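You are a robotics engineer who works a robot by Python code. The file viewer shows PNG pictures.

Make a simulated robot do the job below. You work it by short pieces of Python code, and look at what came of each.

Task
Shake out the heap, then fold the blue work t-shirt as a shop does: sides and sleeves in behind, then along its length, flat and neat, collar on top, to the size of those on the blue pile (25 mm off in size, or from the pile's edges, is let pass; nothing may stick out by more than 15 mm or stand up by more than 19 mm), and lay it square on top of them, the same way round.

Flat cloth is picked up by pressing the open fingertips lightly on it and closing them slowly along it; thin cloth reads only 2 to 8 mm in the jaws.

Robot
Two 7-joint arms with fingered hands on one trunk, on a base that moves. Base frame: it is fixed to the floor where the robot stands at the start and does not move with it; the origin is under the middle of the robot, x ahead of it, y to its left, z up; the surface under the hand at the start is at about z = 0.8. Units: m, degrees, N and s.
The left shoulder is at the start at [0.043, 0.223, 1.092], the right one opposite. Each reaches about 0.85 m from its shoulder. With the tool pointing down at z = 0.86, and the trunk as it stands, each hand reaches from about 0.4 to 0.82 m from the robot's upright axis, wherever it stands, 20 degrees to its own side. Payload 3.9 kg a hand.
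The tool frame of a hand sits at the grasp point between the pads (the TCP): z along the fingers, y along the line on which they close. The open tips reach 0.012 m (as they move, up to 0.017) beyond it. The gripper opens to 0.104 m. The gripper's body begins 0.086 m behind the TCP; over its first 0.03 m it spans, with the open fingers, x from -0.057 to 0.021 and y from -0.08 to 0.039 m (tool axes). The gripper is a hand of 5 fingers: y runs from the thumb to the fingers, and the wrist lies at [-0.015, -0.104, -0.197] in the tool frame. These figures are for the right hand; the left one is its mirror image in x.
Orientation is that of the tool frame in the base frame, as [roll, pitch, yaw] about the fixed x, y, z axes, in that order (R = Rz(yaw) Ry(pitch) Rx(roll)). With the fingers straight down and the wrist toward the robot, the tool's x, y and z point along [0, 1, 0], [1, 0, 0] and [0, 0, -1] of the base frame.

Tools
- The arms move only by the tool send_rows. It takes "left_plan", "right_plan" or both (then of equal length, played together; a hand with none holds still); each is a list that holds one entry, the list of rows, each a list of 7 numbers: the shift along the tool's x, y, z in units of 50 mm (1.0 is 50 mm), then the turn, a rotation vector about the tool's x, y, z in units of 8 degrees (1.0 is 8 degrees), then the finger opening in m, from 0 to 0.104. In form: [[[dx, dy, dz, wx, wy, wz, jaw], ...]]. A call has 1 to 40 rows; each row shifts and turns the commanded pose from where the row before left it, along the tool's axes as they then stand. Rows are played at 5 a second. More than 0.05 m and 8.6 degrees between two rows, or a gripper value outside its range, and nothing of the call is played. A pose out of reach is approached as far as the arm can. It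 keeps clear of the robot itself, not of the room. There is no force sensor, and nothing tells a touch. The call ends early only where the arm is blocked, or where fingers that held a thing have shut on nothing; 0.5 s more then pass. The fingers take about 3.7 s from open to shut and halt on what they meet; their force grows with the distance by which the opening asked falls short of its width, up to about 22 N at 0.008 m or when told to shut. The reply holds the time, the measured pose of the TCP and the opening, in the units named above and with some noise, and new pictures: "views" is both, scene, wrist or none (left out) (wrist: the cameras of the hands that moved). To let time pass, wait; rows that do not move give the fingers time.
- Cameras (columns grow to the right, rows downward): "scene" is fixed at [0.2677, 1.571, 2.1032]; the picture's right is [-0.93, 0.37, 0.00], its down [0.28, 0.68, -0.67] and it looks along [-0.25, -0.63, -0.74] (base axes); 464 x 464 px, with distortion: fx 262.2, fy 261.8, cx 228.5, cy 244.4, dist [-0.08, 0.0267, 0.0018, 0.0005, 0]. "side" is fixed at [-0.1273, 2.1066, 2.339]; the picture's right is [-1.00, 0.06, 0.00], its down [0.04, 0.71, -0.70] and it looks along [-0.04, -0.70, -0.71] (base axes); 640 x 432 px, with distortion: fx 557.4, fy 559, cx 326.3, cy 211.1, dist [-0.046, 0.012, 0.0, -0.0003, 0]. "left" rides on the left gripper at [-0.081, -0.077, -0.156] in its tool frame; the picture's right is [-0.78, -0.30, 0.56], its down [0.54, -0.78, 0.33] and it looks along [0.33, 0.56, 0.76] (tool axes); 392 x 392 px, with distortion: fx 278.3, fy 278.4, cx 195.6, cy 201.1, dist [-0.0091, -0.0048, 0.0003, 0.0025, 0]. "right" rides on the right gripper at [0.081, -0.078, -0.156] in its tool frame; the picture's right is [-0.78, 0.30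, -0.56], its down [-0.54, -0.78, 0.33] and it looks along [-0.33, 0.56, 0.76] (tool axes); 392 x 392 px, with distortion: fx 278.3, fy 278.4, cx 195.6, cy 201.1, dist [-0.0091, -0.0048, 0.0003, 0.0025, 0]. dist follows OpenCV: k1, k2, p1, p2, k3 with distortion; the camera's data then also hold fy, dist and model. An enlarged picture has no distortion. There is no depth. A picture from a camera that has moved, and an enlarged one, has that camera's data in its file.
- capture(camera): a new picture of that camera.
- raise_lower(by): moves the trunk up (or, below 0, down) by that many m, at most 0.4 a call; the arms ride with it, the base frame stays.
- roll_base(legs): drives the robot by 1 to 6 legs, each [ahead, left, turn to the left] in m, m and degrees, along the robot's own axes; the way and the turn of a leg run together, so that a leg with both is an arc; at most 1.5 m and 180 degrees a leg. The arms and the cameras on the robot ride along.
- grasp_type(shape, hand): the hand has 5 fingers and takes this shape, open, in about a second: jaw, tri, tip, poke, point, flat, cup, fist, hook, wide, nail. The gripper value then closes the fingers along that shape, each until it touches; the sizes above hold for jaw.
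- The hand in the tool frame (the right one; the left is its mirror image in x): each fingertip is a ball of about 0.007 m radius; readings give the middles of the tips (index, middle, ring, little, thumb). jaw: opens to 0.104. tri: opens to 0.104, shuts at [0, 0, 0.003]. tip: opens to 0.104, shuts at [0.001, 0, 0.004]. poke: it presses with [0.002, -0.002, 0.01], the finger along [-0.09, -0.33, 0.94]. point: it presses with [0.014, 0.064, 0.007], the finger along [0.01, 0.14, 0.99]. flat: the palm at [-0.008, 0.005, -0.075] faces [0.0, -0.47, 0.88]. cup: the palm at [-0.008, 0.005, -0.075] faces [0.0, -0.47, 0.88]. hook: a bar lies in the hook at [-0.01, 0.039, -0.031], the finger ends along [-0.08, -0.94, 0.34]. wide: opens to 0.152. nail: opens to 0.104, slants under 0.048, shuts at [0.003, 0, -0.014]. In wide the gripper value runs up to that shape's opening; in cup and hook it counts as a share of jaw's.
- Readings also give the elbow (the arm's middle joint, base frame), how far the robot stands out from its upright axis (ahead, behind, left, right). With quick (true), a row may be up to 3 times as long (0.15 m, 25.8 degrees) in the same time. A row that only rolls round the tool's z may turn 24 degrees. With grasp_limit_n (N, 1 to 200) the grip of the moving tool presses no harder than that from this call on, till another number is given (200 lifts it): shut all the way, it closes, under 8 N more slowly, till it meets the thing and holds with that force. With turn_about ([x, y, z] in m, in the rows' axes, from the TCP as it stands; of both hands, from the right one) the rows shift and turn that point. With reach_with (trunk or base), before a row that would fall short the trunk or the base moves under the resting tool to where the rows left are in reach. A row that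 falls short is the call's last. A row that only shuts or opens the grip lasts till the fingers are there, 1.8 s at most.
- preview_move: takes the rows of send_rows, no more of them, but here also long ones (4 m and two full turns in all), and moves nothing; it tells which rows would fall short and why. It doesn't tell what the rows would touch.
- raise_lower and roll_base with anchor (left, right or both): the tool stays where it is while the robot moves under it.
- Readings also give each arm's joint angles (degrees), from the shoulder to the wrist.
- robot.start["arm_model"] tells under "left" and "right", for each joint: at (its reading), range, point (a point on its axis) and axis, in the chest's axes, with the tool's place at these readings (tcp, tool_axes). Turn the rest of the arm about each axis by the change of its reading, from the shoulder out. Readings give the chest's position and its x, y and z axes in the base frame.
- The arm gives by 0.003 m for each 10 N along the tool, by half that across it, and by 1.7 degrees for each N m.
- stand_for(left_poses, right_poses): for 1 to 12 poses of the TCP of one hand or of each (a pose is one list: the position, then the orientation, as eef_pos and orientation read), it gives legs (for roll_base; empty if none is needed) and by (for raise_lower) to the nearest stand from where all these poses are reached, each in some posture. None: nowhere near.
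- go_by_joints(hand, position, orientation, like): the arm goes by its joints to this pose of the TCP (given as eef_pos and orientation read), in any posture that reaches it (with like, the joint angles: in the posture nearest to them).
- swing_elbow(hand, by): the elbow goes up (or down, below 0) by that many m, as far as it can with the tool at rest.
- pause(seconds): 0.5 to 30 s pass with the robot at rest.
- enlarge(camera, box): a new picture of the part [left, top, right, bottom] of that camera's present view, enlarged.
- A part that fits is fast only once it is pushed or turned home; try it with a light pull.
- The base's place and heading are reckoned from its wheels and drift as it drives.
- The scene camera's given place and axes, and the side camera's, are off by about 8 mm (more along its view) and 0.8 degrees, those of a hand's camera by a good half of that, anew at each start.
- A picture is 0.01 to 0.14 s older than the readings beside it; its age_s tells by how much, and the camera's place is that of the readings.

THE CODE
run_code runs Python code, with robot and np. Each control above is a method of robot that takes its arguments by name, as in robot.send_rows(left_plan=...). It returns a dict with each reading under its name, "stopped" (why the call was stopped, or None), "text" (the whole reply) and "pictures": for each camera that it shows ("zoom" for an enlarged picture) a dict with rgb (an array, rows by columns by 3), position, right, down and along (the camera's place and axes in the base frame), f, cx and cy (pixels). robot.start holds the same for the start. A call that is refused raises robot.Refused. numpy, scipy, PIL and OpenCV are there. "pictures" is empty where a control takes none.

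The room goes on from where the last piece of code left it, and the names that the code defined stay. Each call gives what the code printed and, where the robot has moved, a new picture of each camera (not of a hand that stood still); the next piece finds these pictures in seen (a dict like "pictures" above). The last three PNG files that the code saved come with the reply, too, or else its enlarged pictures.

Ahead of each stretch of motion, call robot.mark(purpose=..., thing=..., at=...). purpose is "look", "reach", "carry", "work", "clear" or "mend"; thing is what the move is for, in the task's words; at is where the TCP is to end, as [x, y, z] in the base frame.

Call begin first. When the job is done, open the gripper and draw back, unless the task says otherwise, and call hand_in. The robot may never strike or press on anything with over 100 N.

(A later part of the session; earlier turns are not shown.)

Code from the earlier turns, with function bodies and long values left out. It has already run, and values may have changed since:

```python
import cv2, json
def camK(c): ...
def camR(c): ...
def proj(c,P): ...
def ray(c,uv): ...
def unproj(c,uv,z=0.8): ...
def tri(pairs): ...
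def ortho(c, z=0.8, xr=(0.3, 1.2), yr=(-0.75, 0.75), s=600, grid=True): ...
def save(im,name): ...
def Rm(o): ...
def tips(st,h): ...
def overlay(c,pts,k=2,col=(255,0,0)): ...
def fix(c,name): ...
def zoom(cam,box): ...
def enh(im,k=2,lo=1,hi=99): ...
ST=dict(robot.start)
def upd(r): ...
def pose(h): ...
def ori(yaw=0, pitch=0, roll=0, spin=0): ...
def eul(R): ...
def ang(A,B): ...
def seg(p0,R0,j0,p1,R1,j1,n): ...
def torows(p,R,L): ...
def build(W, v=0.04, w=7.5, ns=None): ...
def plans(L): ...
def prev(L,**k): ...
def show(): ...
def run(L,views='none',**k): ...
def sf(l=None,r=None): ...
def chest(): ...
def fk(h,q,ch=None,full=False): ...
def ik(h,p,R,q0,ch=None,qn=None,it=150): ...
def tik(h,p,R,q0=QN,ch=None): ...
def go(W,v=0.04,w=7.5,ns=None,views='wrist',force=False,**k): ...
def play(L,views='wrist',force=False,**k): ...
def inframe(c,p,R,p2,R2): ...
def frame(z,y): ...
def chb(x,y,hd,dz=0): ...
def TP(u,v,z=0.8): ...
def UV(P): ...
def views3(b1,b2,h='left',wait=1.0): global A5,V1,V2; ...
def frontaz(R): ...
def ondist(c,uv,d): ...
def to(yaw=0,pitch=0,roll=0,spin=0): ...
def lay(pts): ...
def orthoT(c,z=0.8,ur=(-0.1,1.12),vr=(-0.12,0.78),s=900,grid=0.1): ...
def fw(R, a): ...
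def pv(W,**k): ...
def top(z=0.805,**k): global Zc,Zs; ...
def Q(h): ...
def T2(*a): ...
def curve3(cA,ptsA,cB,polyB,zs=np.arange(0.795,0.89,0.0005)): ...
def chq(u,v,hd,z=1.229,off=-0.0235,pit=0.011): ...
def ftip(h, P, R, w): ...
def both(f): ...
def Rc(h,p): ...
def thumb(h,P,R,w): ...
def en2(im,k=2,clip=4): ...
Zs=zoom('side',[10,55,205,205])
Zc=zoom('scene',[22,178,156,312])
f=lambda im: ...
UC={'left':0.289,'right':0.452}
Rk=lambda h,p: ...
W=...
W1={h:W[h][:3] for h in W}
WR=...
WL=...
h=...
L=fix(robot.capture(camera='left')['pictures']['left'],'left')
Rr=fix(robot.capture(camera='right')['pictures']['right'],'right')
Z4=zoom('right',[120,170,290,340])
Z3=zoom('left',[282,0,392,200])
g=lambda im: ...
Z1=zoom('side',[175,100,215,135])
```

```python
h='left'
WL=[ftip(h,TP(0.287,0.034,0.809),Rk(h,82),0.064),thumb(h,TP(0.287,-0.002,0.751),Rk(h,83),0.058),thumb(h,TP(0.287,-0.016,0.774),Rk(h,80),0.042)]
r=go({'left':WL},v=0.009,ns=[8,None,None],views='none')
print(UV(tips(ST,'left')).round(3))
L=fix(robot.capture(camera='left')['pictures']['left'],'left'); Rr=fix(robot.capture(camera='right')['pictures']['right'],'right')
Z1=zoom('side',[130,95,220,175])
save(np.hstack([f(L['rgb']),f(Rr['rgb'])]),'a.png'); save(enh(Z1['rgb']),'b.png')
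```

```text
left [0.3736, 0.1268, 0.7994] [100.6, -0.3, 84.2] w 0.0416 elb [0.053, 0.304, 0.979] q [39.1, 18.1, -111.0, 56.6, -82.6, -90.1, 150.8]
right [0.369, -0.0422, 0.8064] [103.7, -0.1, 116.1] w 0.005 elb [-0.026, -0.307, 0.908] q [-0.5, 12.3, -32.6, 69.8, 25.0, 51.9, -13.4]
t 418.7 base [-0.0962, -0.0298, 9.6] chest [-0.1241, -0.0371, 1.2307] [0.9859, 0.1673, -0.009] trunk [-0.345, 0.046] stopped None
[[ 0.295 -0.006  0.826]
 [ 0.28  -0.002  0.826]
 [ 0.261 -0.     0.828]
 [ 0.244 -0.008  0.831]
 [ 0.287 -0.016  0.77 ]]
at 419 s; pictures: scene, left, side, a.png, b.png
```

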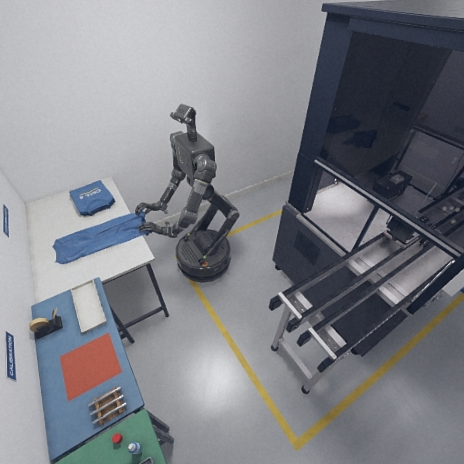

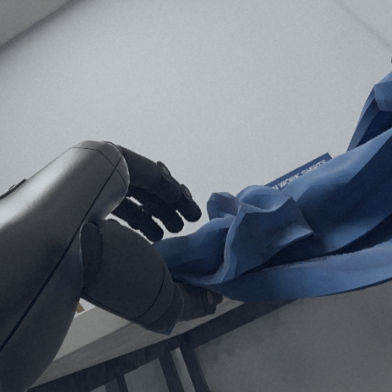

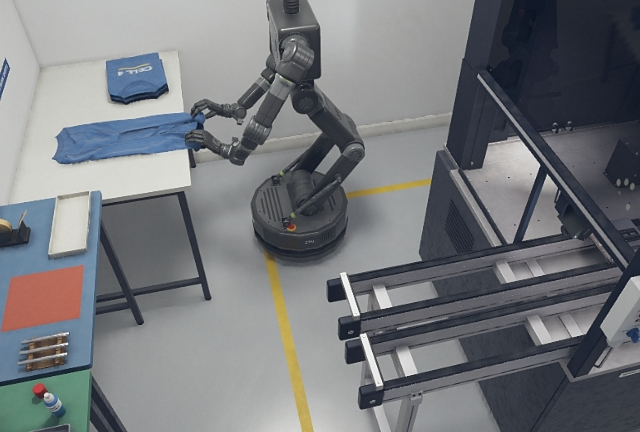

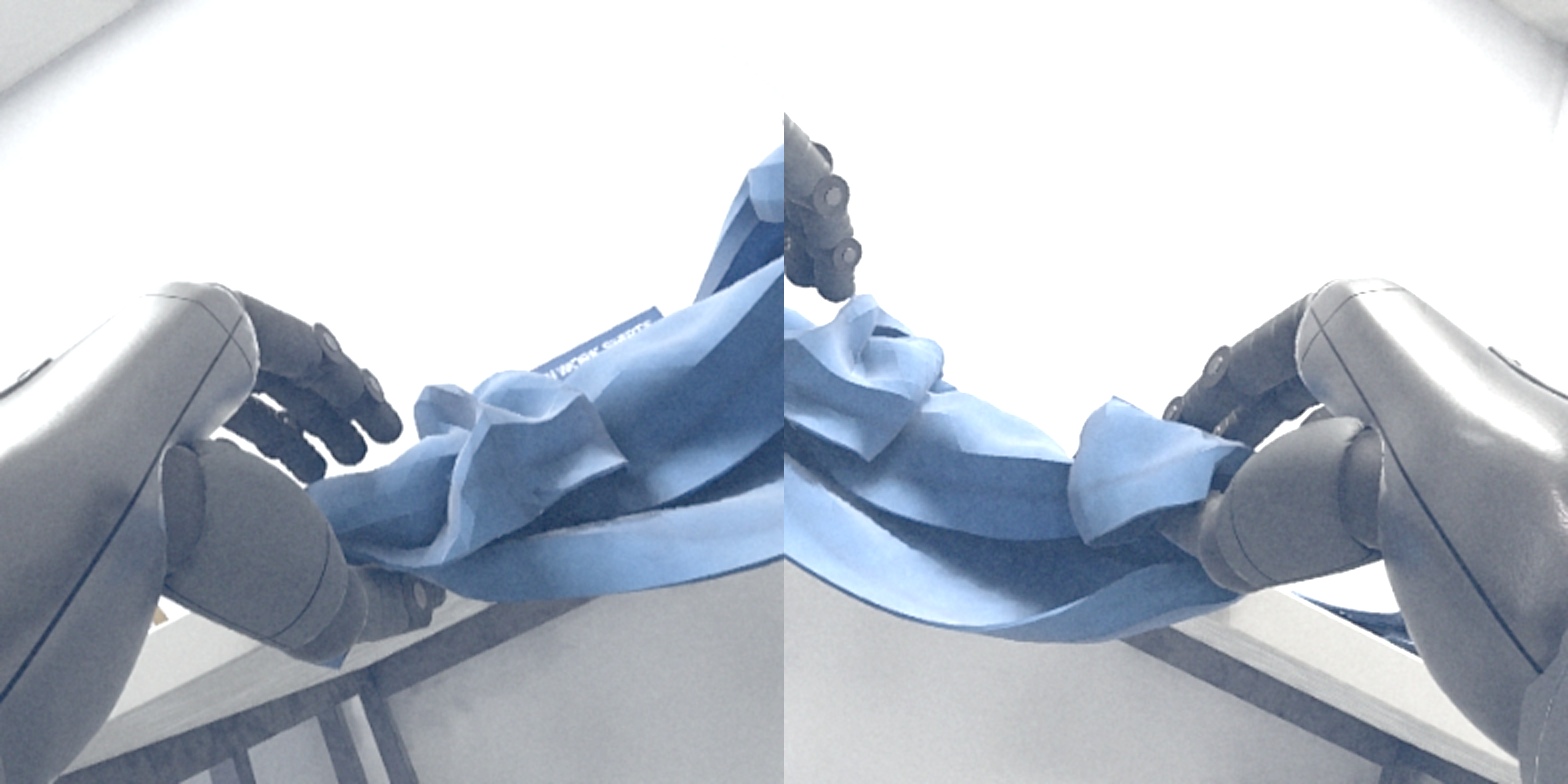

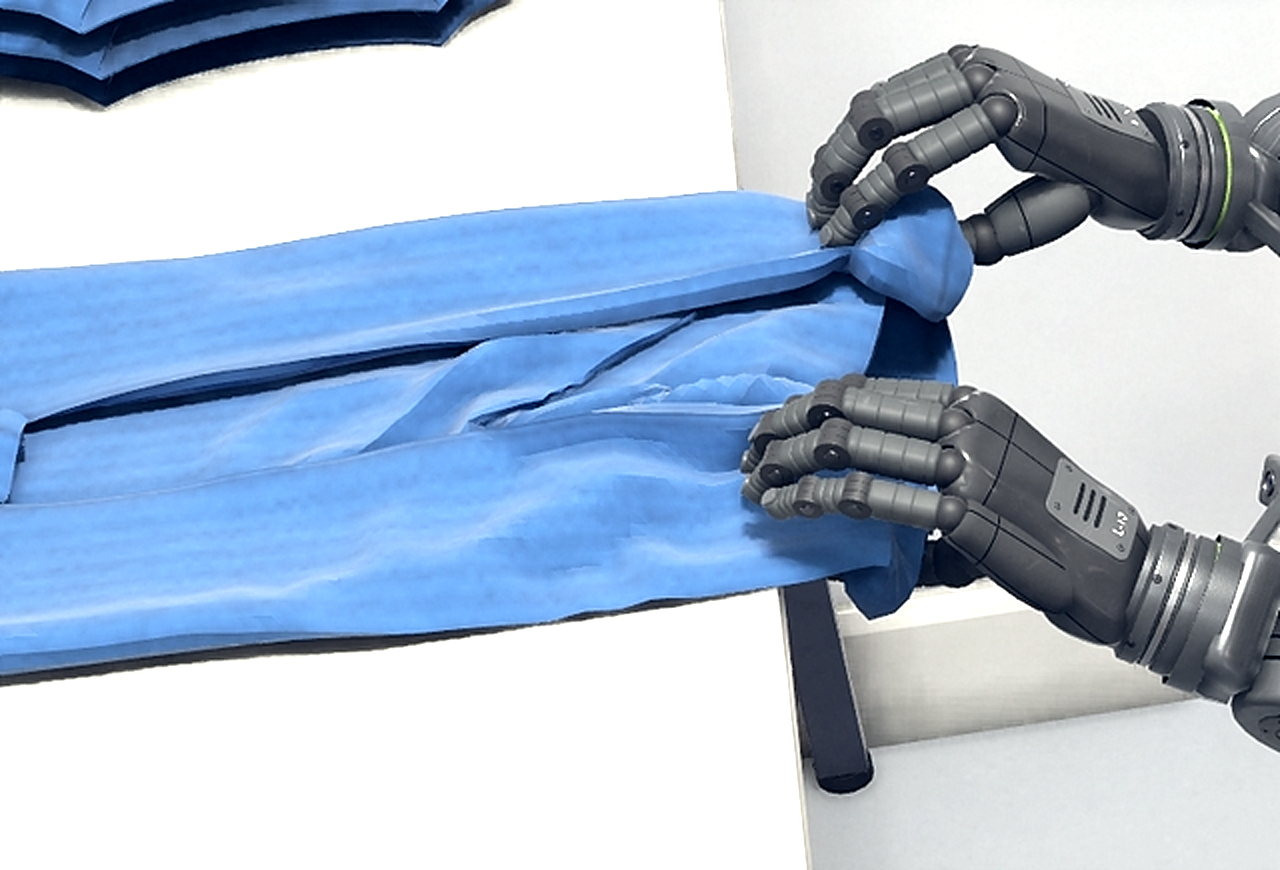

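```python
h='left'
WL=[thumb(h,TP(0.294,-0.029,0.789),Rk(h,78),0.026),thumb(h,TP(0.296,-0.033,0.797),Rk(h,76),0.0),(None,None,0.0)]
r=go({'left':WL},v=0.009,ns=[4,6,2],views='none')
print(UV(tips(ST,'left')).round(3))
L=fix(robot.capture(camera='left')['pictures']['left'],'left'); Rr=fix(robot.capture(camera='right')['pictures']['right'],'right')
Z1=zoom('side',[130,95,220,175])
save(np.hstack([f(L['rgb']),f(Rr['rgb'])]),'a.png'); save(enh(Z1['rgb']),'b.png')
```

```text
left [0.3554, 0.1154, 0.8049] [103.7, 0.0, 84.1] w 0.0039 elb [0.052, 0.321, 0.986] q [40.2, 21.2, -112.6, 66.5, -80.5, -89.7, 144.6]
right [0.369, -0.0423, 0.8063] [103.7, -0.1, 116.0] w 0.005 elb [-0.026, -0.307, 0.908] q [-0.5, 12.3, -32.6, 69.9, 25.0, 51.8, -13.4]
t 421.9 base [-0.0961, -0.0298, 9.6] chest [-0.124, -0.0372, 1.2305] [0.9859, 0.1673, -0.0091] trunk [-0.345, 0.046] stopped None
[[ 0.302 -0.028  0.813]
 [ 0.286 -0.026  0.811]
 [ 0.269 -0.025  0.809]
 [ 0.251 -0.031  0.813]
 [ 0.295 -0.034  0.8  ]]
at 422 s; pictures: scene, left, side, a.png, b.png
```

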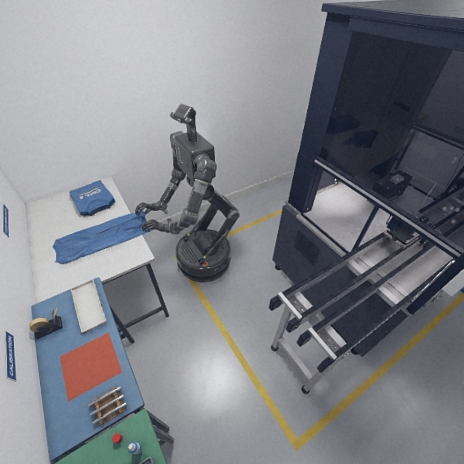

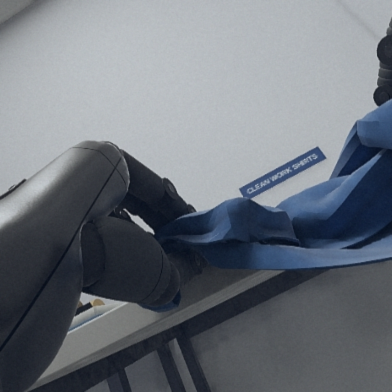

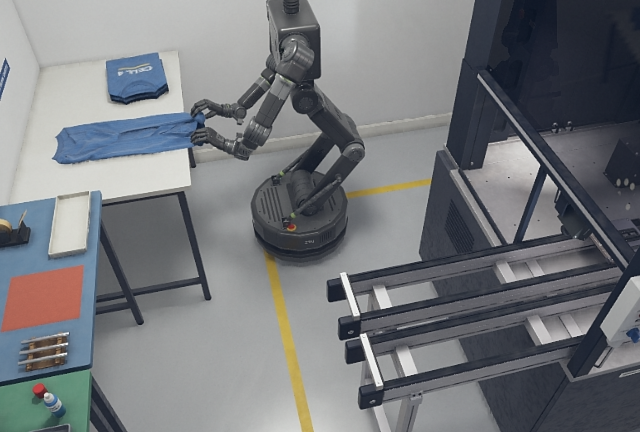

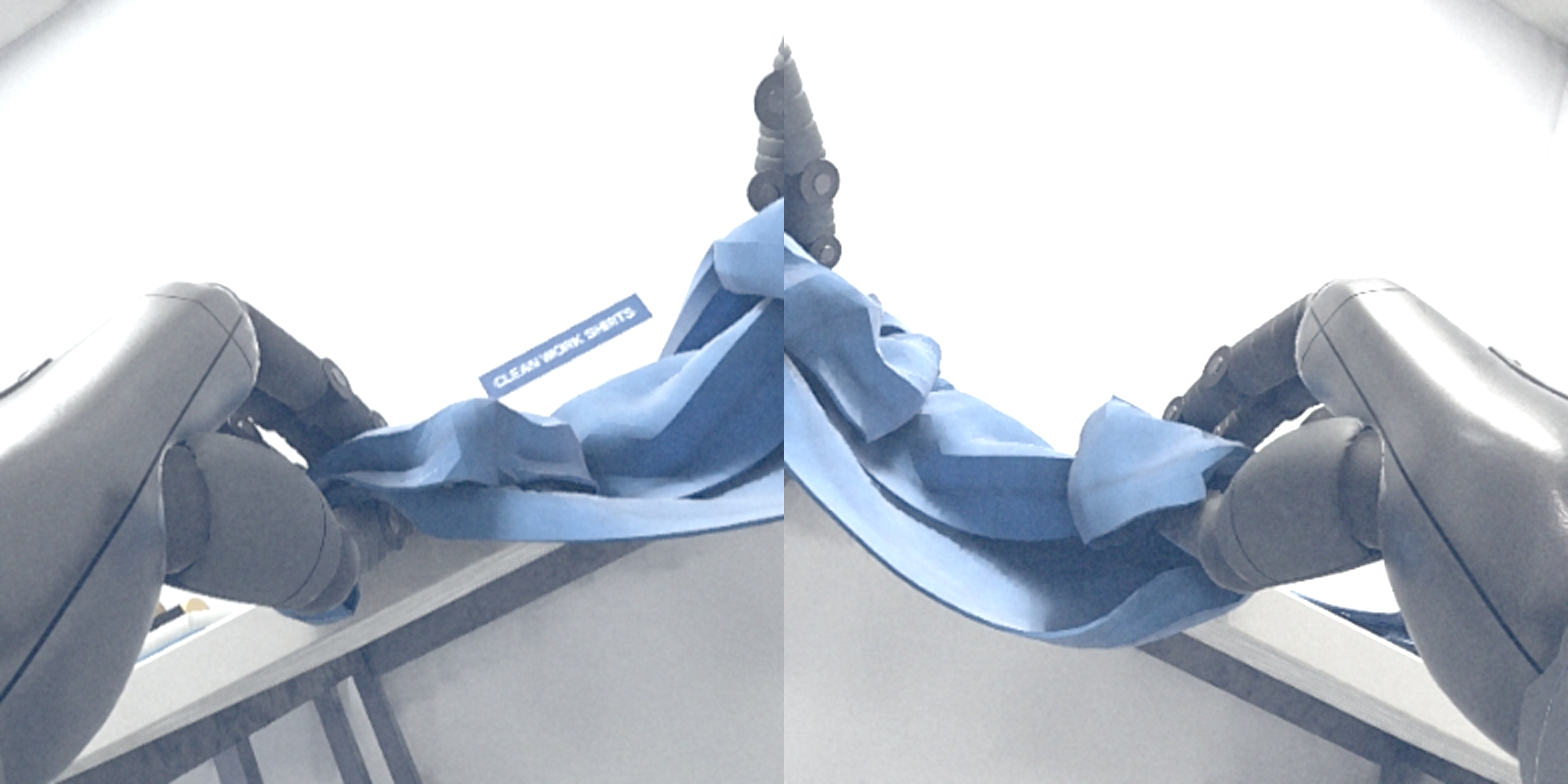

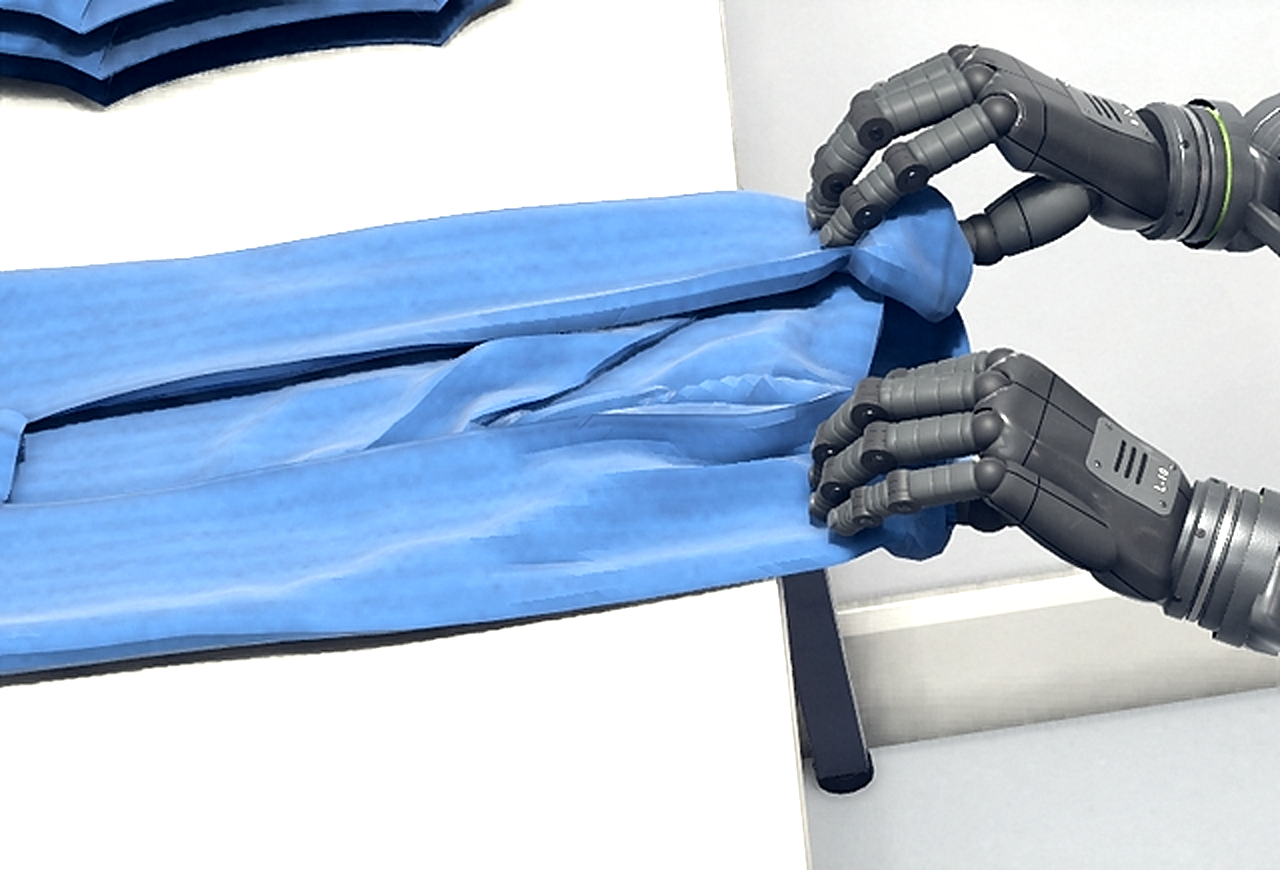

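```python
h='right'
WR=[thumb(h,TP(0.452,-0.052,0.798),Rk(h,72),0.026),thumb(h,TP(0.456,-0.108,0.785),Rk(h,64),0.05),thumb(h,TP(0.458,-0.10,0.712),Rk(h,68),0.104)]
r=go({'right':WR},v=0.015,ns=[5,None,8],views='none')
print(UV(tips(ST,'right')).round(3))
L=fix(robot.capture(camera='left')['pictures']['left'],'left'); Rr=fix(robot.capture(camera='right')['pictures']['right'],'right')
Z1=zoom('side',[130,95,220,175])
save(np.hstack([f(L['rgb']),f(Rr['rgb'])]),'a.png'); save(enh(Z1['rgb']),'b.png')
```

```text
left [0.355, 0.1153, 0.8056] [103.7, 0.0, 84.2] w 0.0028 elb [0.052, 0.322, 0.986] q [40.3, 21.3, -112.6, 66.7, -80.5, -89.7, 144.5]
right [0.3352, -0.0471, 0.7692] [112.1, 0.3, 116.3] w 0.0988 elb [-0.058, -0.317, 0.91] q [-6.4, 13.1, -31.6, 73.9, 25.5, 45.2, -15.8]
t 426.1 base [-0.0961, -0.0298, 9.6] chest [-0.1243, -0.0373, 1.2305] [0.9859, 0.1673, -0.0089] trunk [-0.345, 0.046] stopped None
[[ 0.439 -0.059  0.821]
 [ 0.455 -0.054  0.822]
 [ 0.471 -0.053  0.824]
 [ 0.492 -0.066  0.828]
 [ 0.458 -0.101  0.714]]
at 426 s; pictures: scene, right, side, a.png, b.png
```

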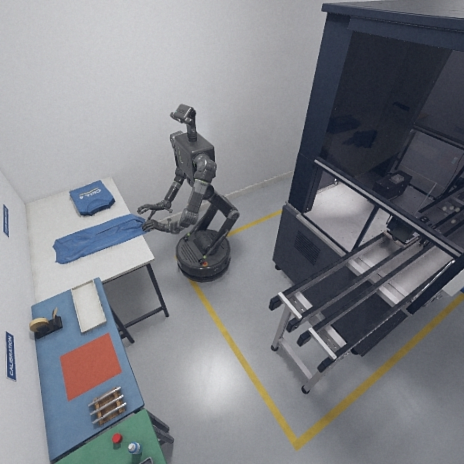

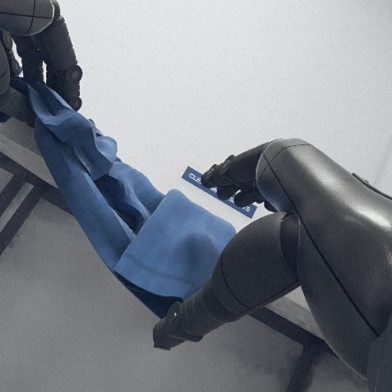

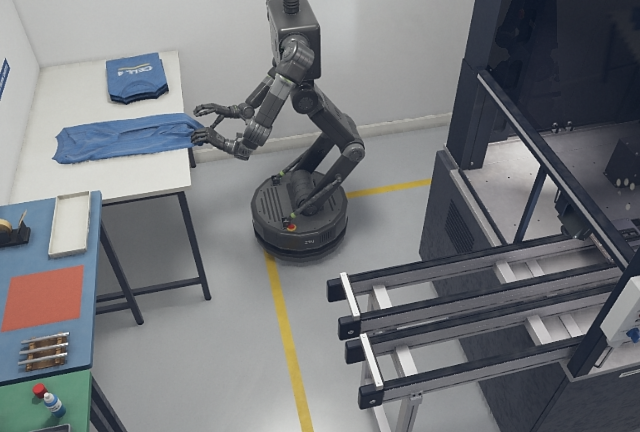

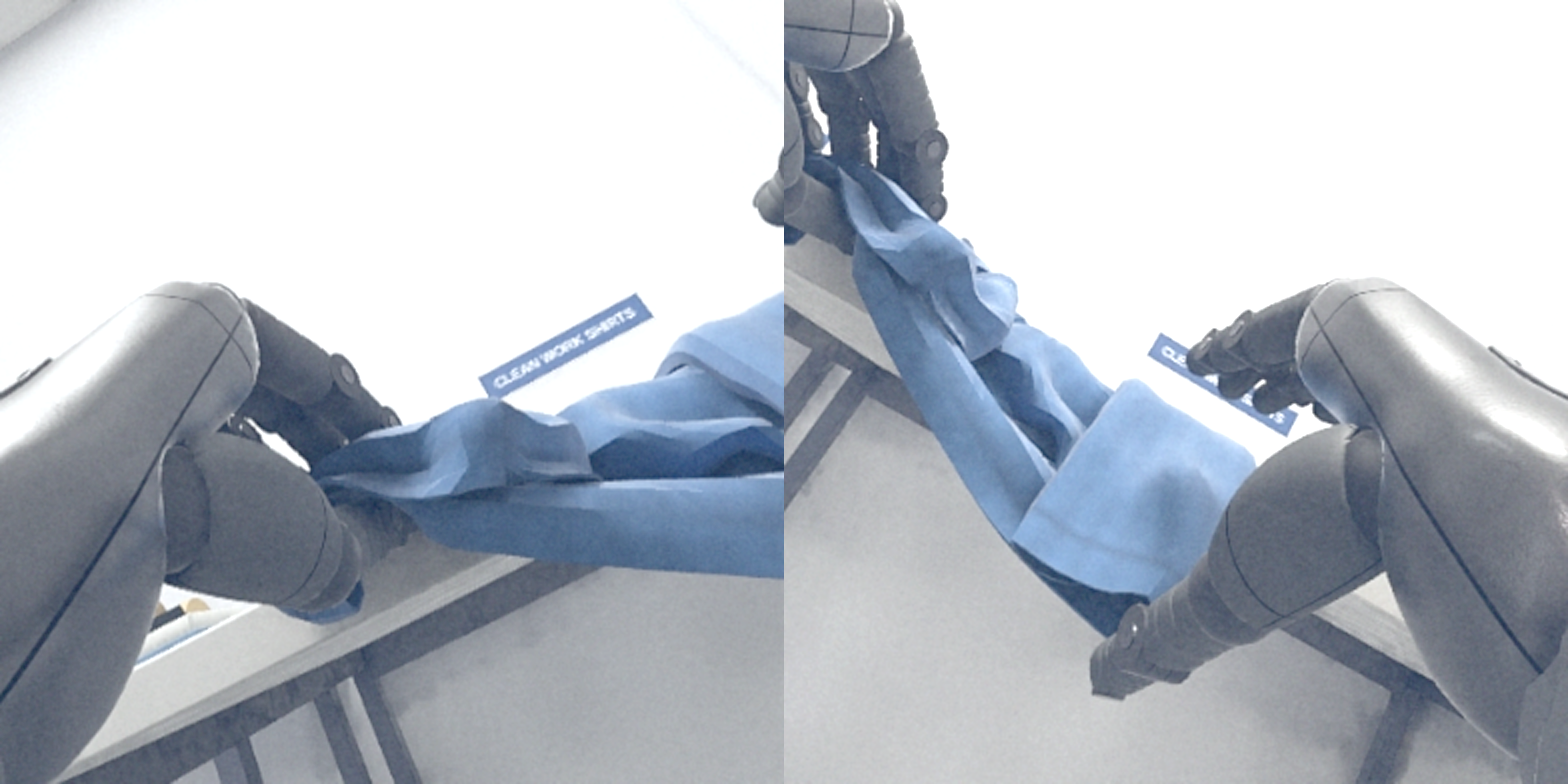

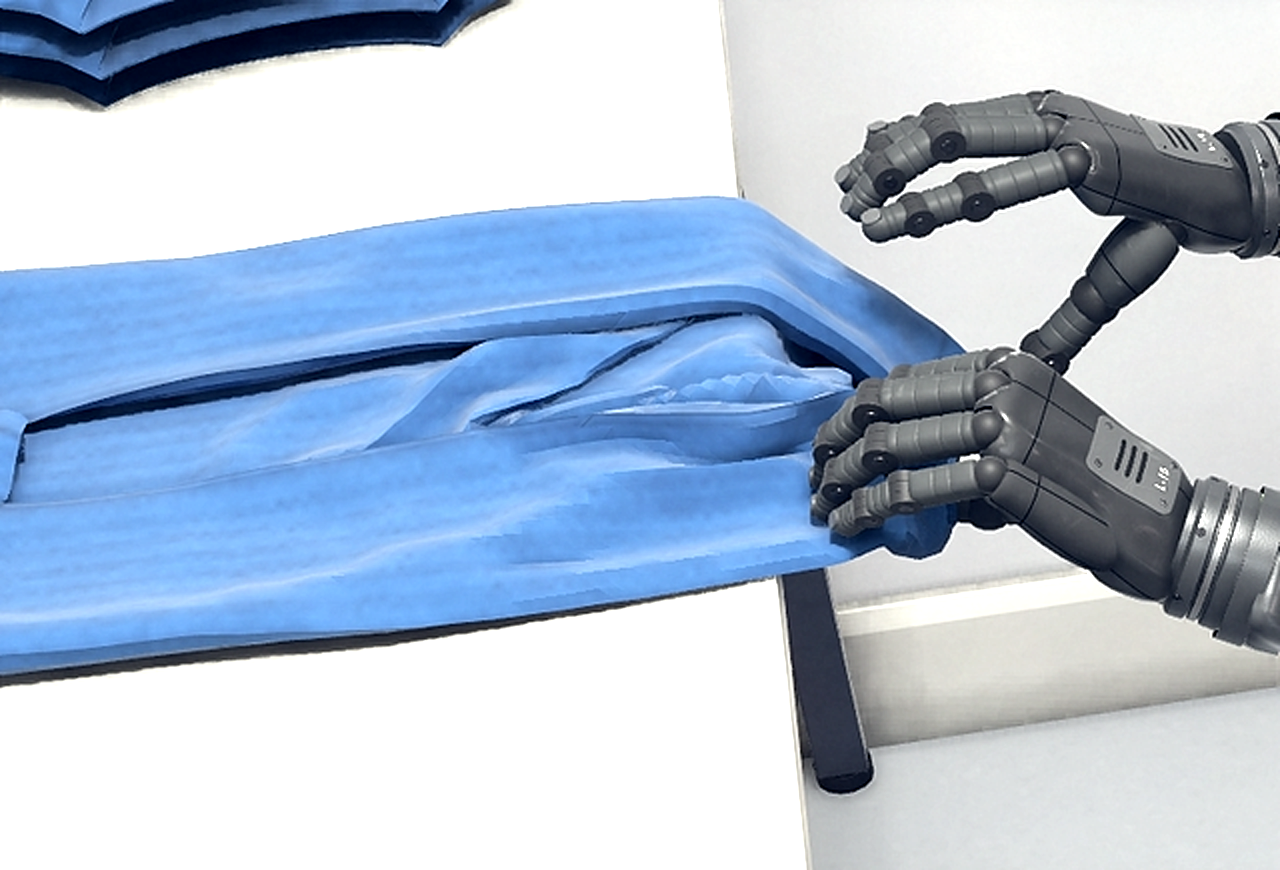

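```python
h='right'
WR=[thumb(h,TP(0.456,-0.088,0.692),Rk(h,86),0.104),thumb(h,TP(0.453,-0.012,0.692),Rk(h,88),0.104),thumb(h,TP(0.453,-0.016,0.722),Rk(h,88),0.08),thumb(h,TP(0.453,-0.03,0.75),Rk(h,84),0.06),thumb(h,TP(0.453,-0.04,0.776),Rk(h,80),0.04)]
r=go({'right':WR},v=0.015,ns=[None,None,5,4,4],views='none')
print(UV(tips(ST,'right')).round(3))
L=fix(robot.capture(camera='left')['pictures']['left'],'left'); Rr=fix(robot.capture(camera='right')['pictures']['right'],'right')
Z1=zoom('side',[130,95,220,175])
save(np.hstack([f(L['rgb']),f(Rr['rgb'])]),'a.png'); save(enh(Z1['rgb']),'b.png')
```

```text
NOT RUN: right hand would fall short: row 6, 7, 8 (row 6: joint 4 at its end (1 is at the shoulder); short by 0.004 m and 0.0 degrees; another posture of the arm reaches the last pose; with reach_with the robot looks for a place from which the rows are in reach)
right fingertips at the last pose, as now bent (base frame): [[0.387, -0.03, 0.861], [0.395, -0.044, 0.862], [0.399, -0.06, 0.862], [0.388, -0.083, 0.862], [0.37, -0.044, 0.746]]
[[ 0.439 -0.059  0.821]
 [ 0.455 -0.054  0.822]
 [ 0.471 -0.053  0.824]
 [ 0.492 -0.066  0.828]
 [ 0.458 -0.101  0.714]]
at 426 s; pictures: scene, side, a.png, b.png
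```

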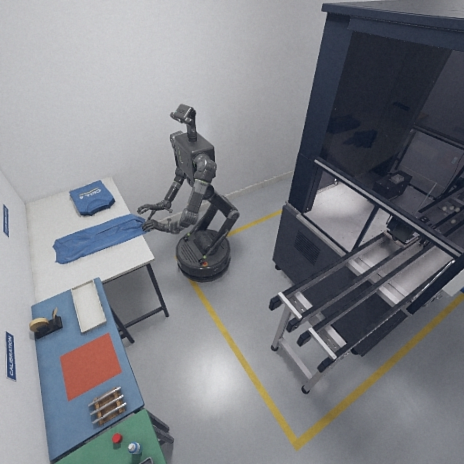

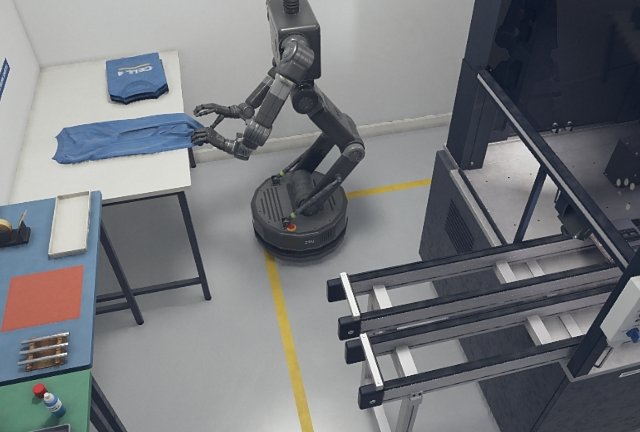

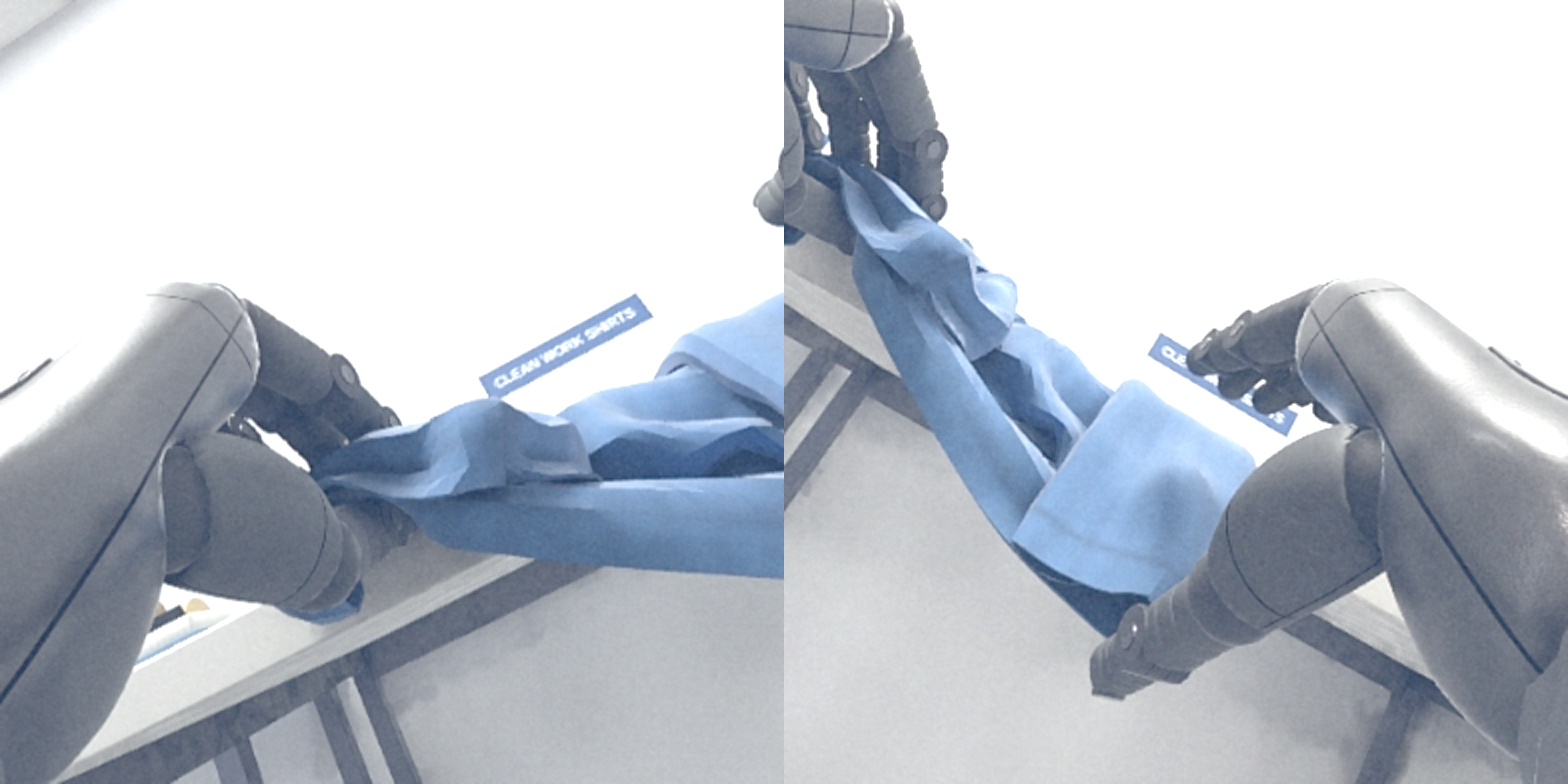

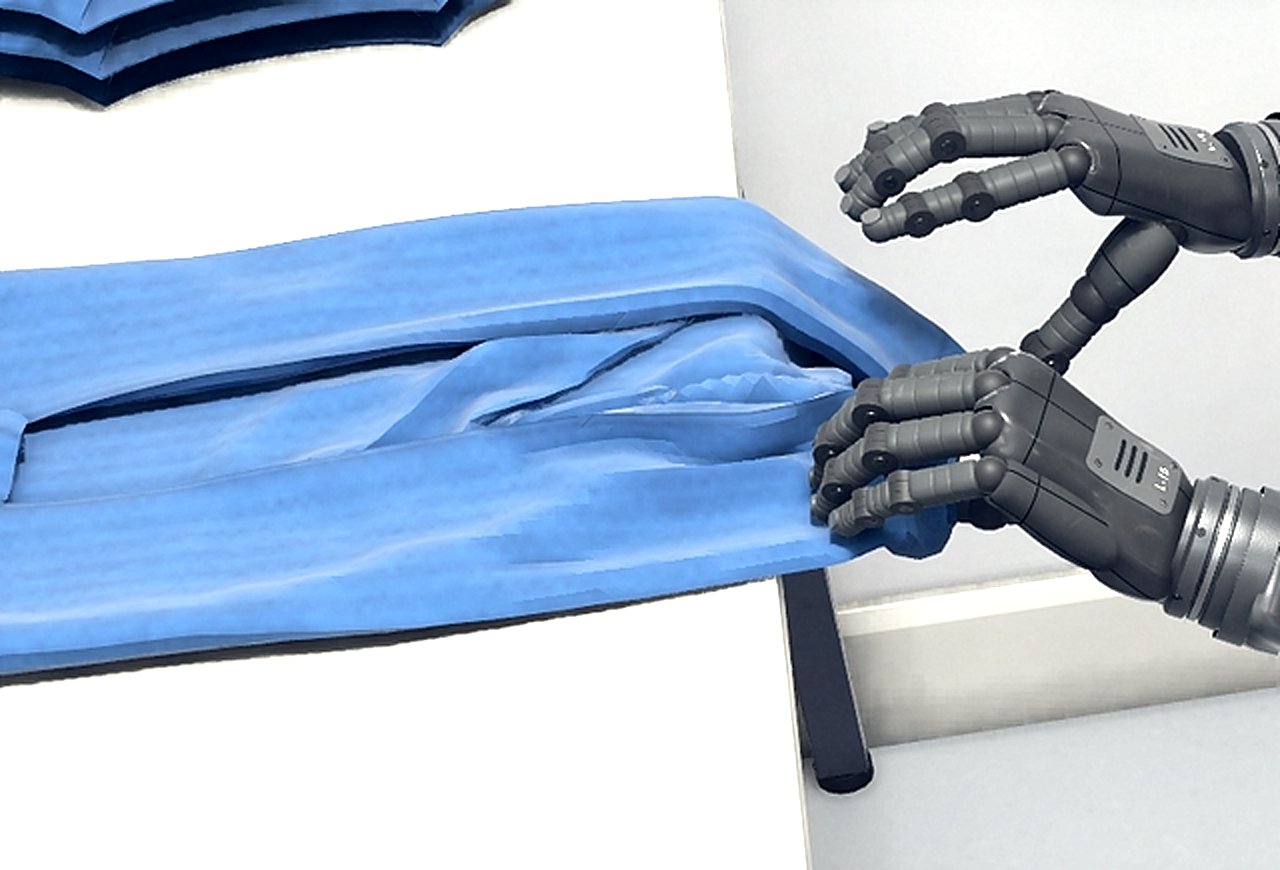

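```python
h='right'
WR=[thumb(h,TP(0.456,-0.088,0.694),Rk(h,82),0.104),thumb(h,TP(0.453,-0.012,0.695),Rk(h,81),0.104),thumb(h,TP(0.453,-0.015,0.724),Rk(h,84),0.08),thumb(h,TP(0.453,-0.028,0.752),Rk(h,83),0.06),thumb(h,TP(0.453,-0.038,0.776),Rk(h,80),0.04)]
r=go({'right':WR},v=0.015,ns=[None,None,5,4,4],views='none')
print(UV(tips(ST,'right')).round(3))
L=fix(robot.capture(camera='left')['pictures']['left'],'left'); Rr=fix(robot.capture(camera='right')['pictures']['right'],'right')
Z1=zoom('side',[130,95,220,175])
save(np.hstack([f(L['rgb']),f(Rr['rgb'])]),'a.png'); save(enh(Z1['rgb']),'b.png')
```

```text
left [0.355, 0.1155, 0.8052] [103.7, 0.0, 84.1] w 0.0028 elb [0.052, 0.322, 0.986] q [40.2, 21.2, -112.6, 66.6, -80.5, -89.7, 144.6]
right [0.3795, -0.0393, 0.8037] [99.8, -0.3, 115.9] w 0.0385 elb [-0.004, -0.294, 0.908] q [3.8, 10.7, -34.7, 61.6, 25.0, 59.5, -11.6]
t 431.4 base [-0.0961, -0.0298, 9.6] chest [-0.1239, -0.0371, 1.2306] [0.9859, 0.1673, -0.0092] trunk [-0.345, 0.046] stopped None
[[ 0.443 -0.03   0.83 ]
 [ 0.46  -0.025  0.83 ]
 [ 0.477 -0.024  0.83 ]
 [ 0.495 -0.031  0.834]
 [ 0.453 -0.038  0.776]]
at 431 s; pictures: scene, right, side, a.png, b.png
```

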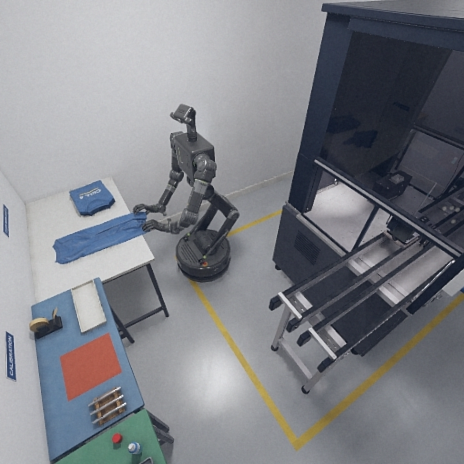

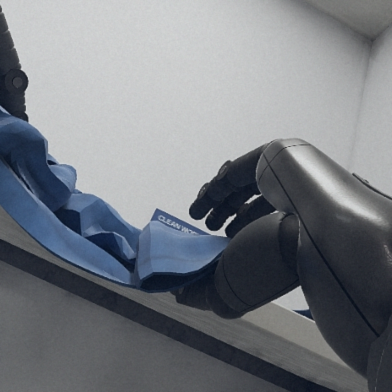

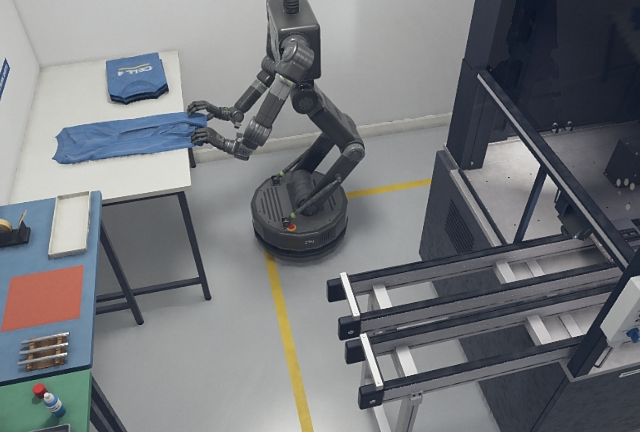

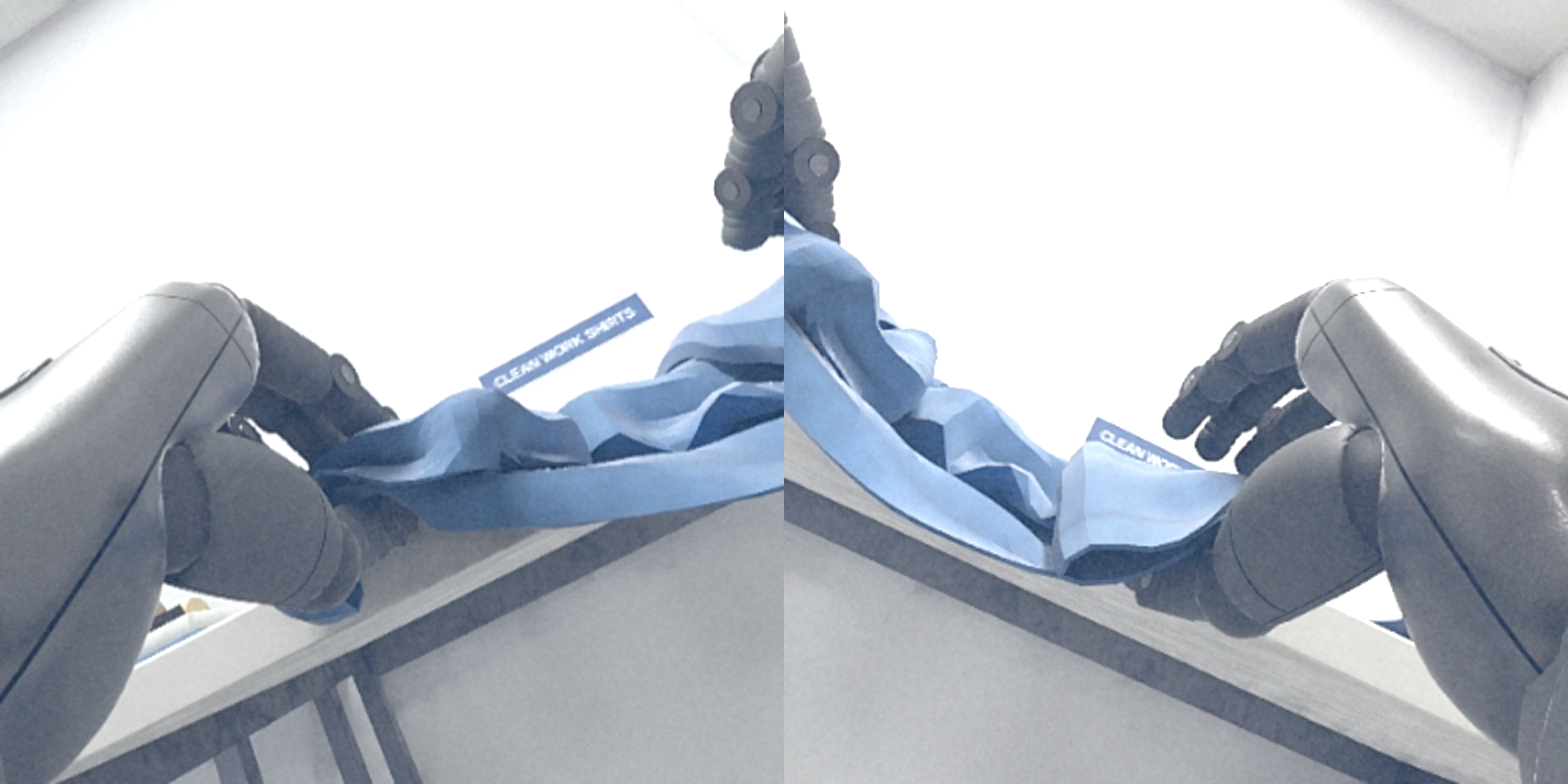

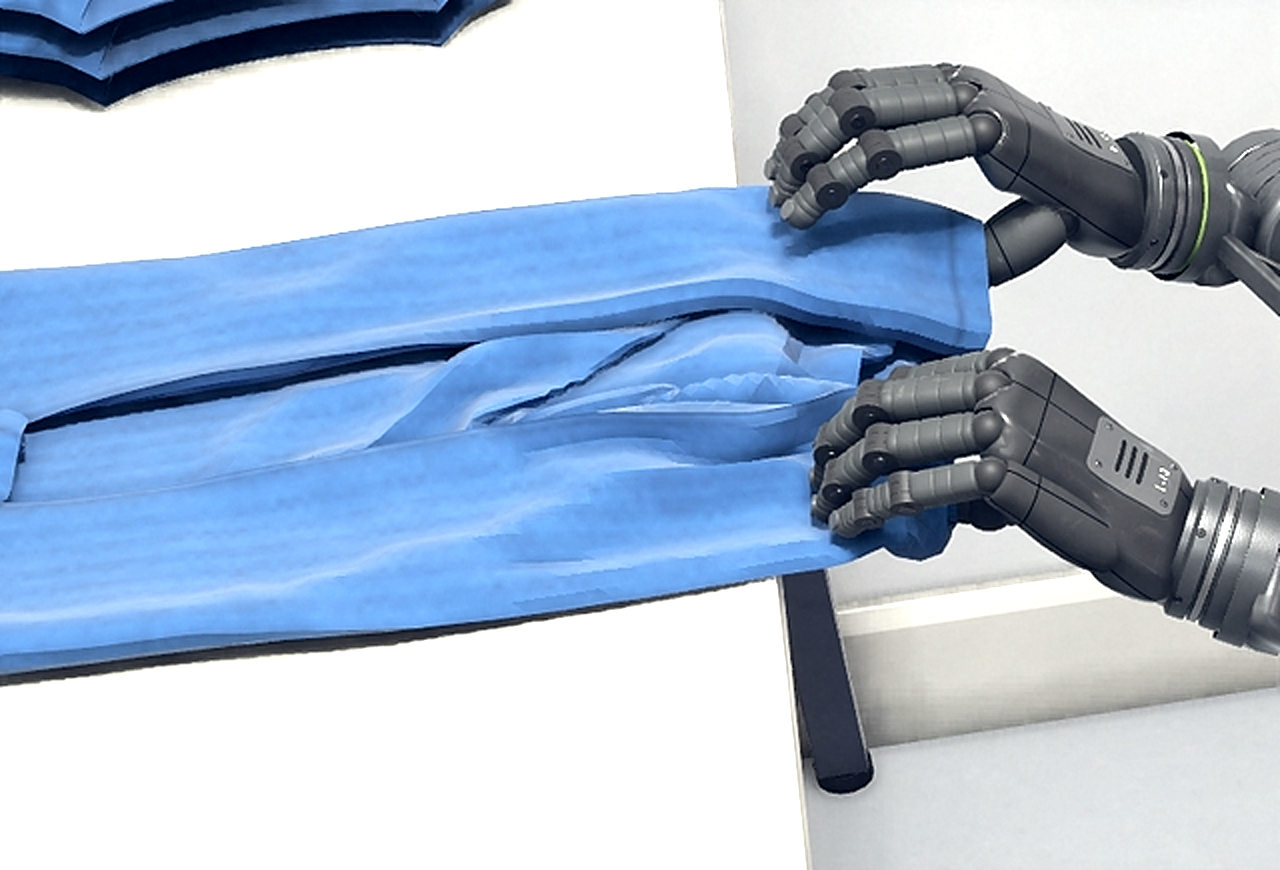

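```python
h='right'
WR=[thumb(h,TP(0.453,-0.037,0.797),Rk(h,76),0.0),(None,None,0.0)]
r=go({'right':WR},v=0.009,ns=[8,2],views='none')
for h in ('left','right'): print(UV(pose(h)[0]).round(3))
top()
L=fix(robot.capture(camera='left')['pictures']['left'],'left'); Rr=fix(robot.capture(camera='right')['pictures']['right'],'right')
save(np.hstack([f(L['rgb']),f(Rr['rgb'])]),'c.png')
save(np.hstack([orthoT(Zs,0.81,ur=(0,0.8),vr=(-0.15,0.67),s=850),orthoT(Zc,0.81,ur=(0,0.8),vr=(-0.15,0.67),s=850)]),'a.png')
```

```text
left [0.3549, 0.1154, 0.8052] [103.7, 0.0, 84.1] w 0.0028 elb [0.052, 0.322, 0.986] q [40.2, 21.2, -112.6, 66.6, -80.5, -89.7, 144.6]
right [0.3781, -0.0413, 0.8053] [104.1, 0.0, 116.2] w 0.0 elb [-0.017, -0.307, 0.909] q [1.2, 12.6, -33.6, 68.5, 26.3, 51.6, -13.4]
t 433.8 base [-0.0961, -0.0298, 9.6] chest [-0.124, -0.0372, 1.2306] [0.9859, 0.1673, -0.0091] trunk [-0.345, 0.046] stopped None
[[ 0.295 -0.034  0.805]]
[[ 0.453 -0.038  0.805]]
at 434 s; pictures: scene, right, side, b.png, c.png, a.png
```

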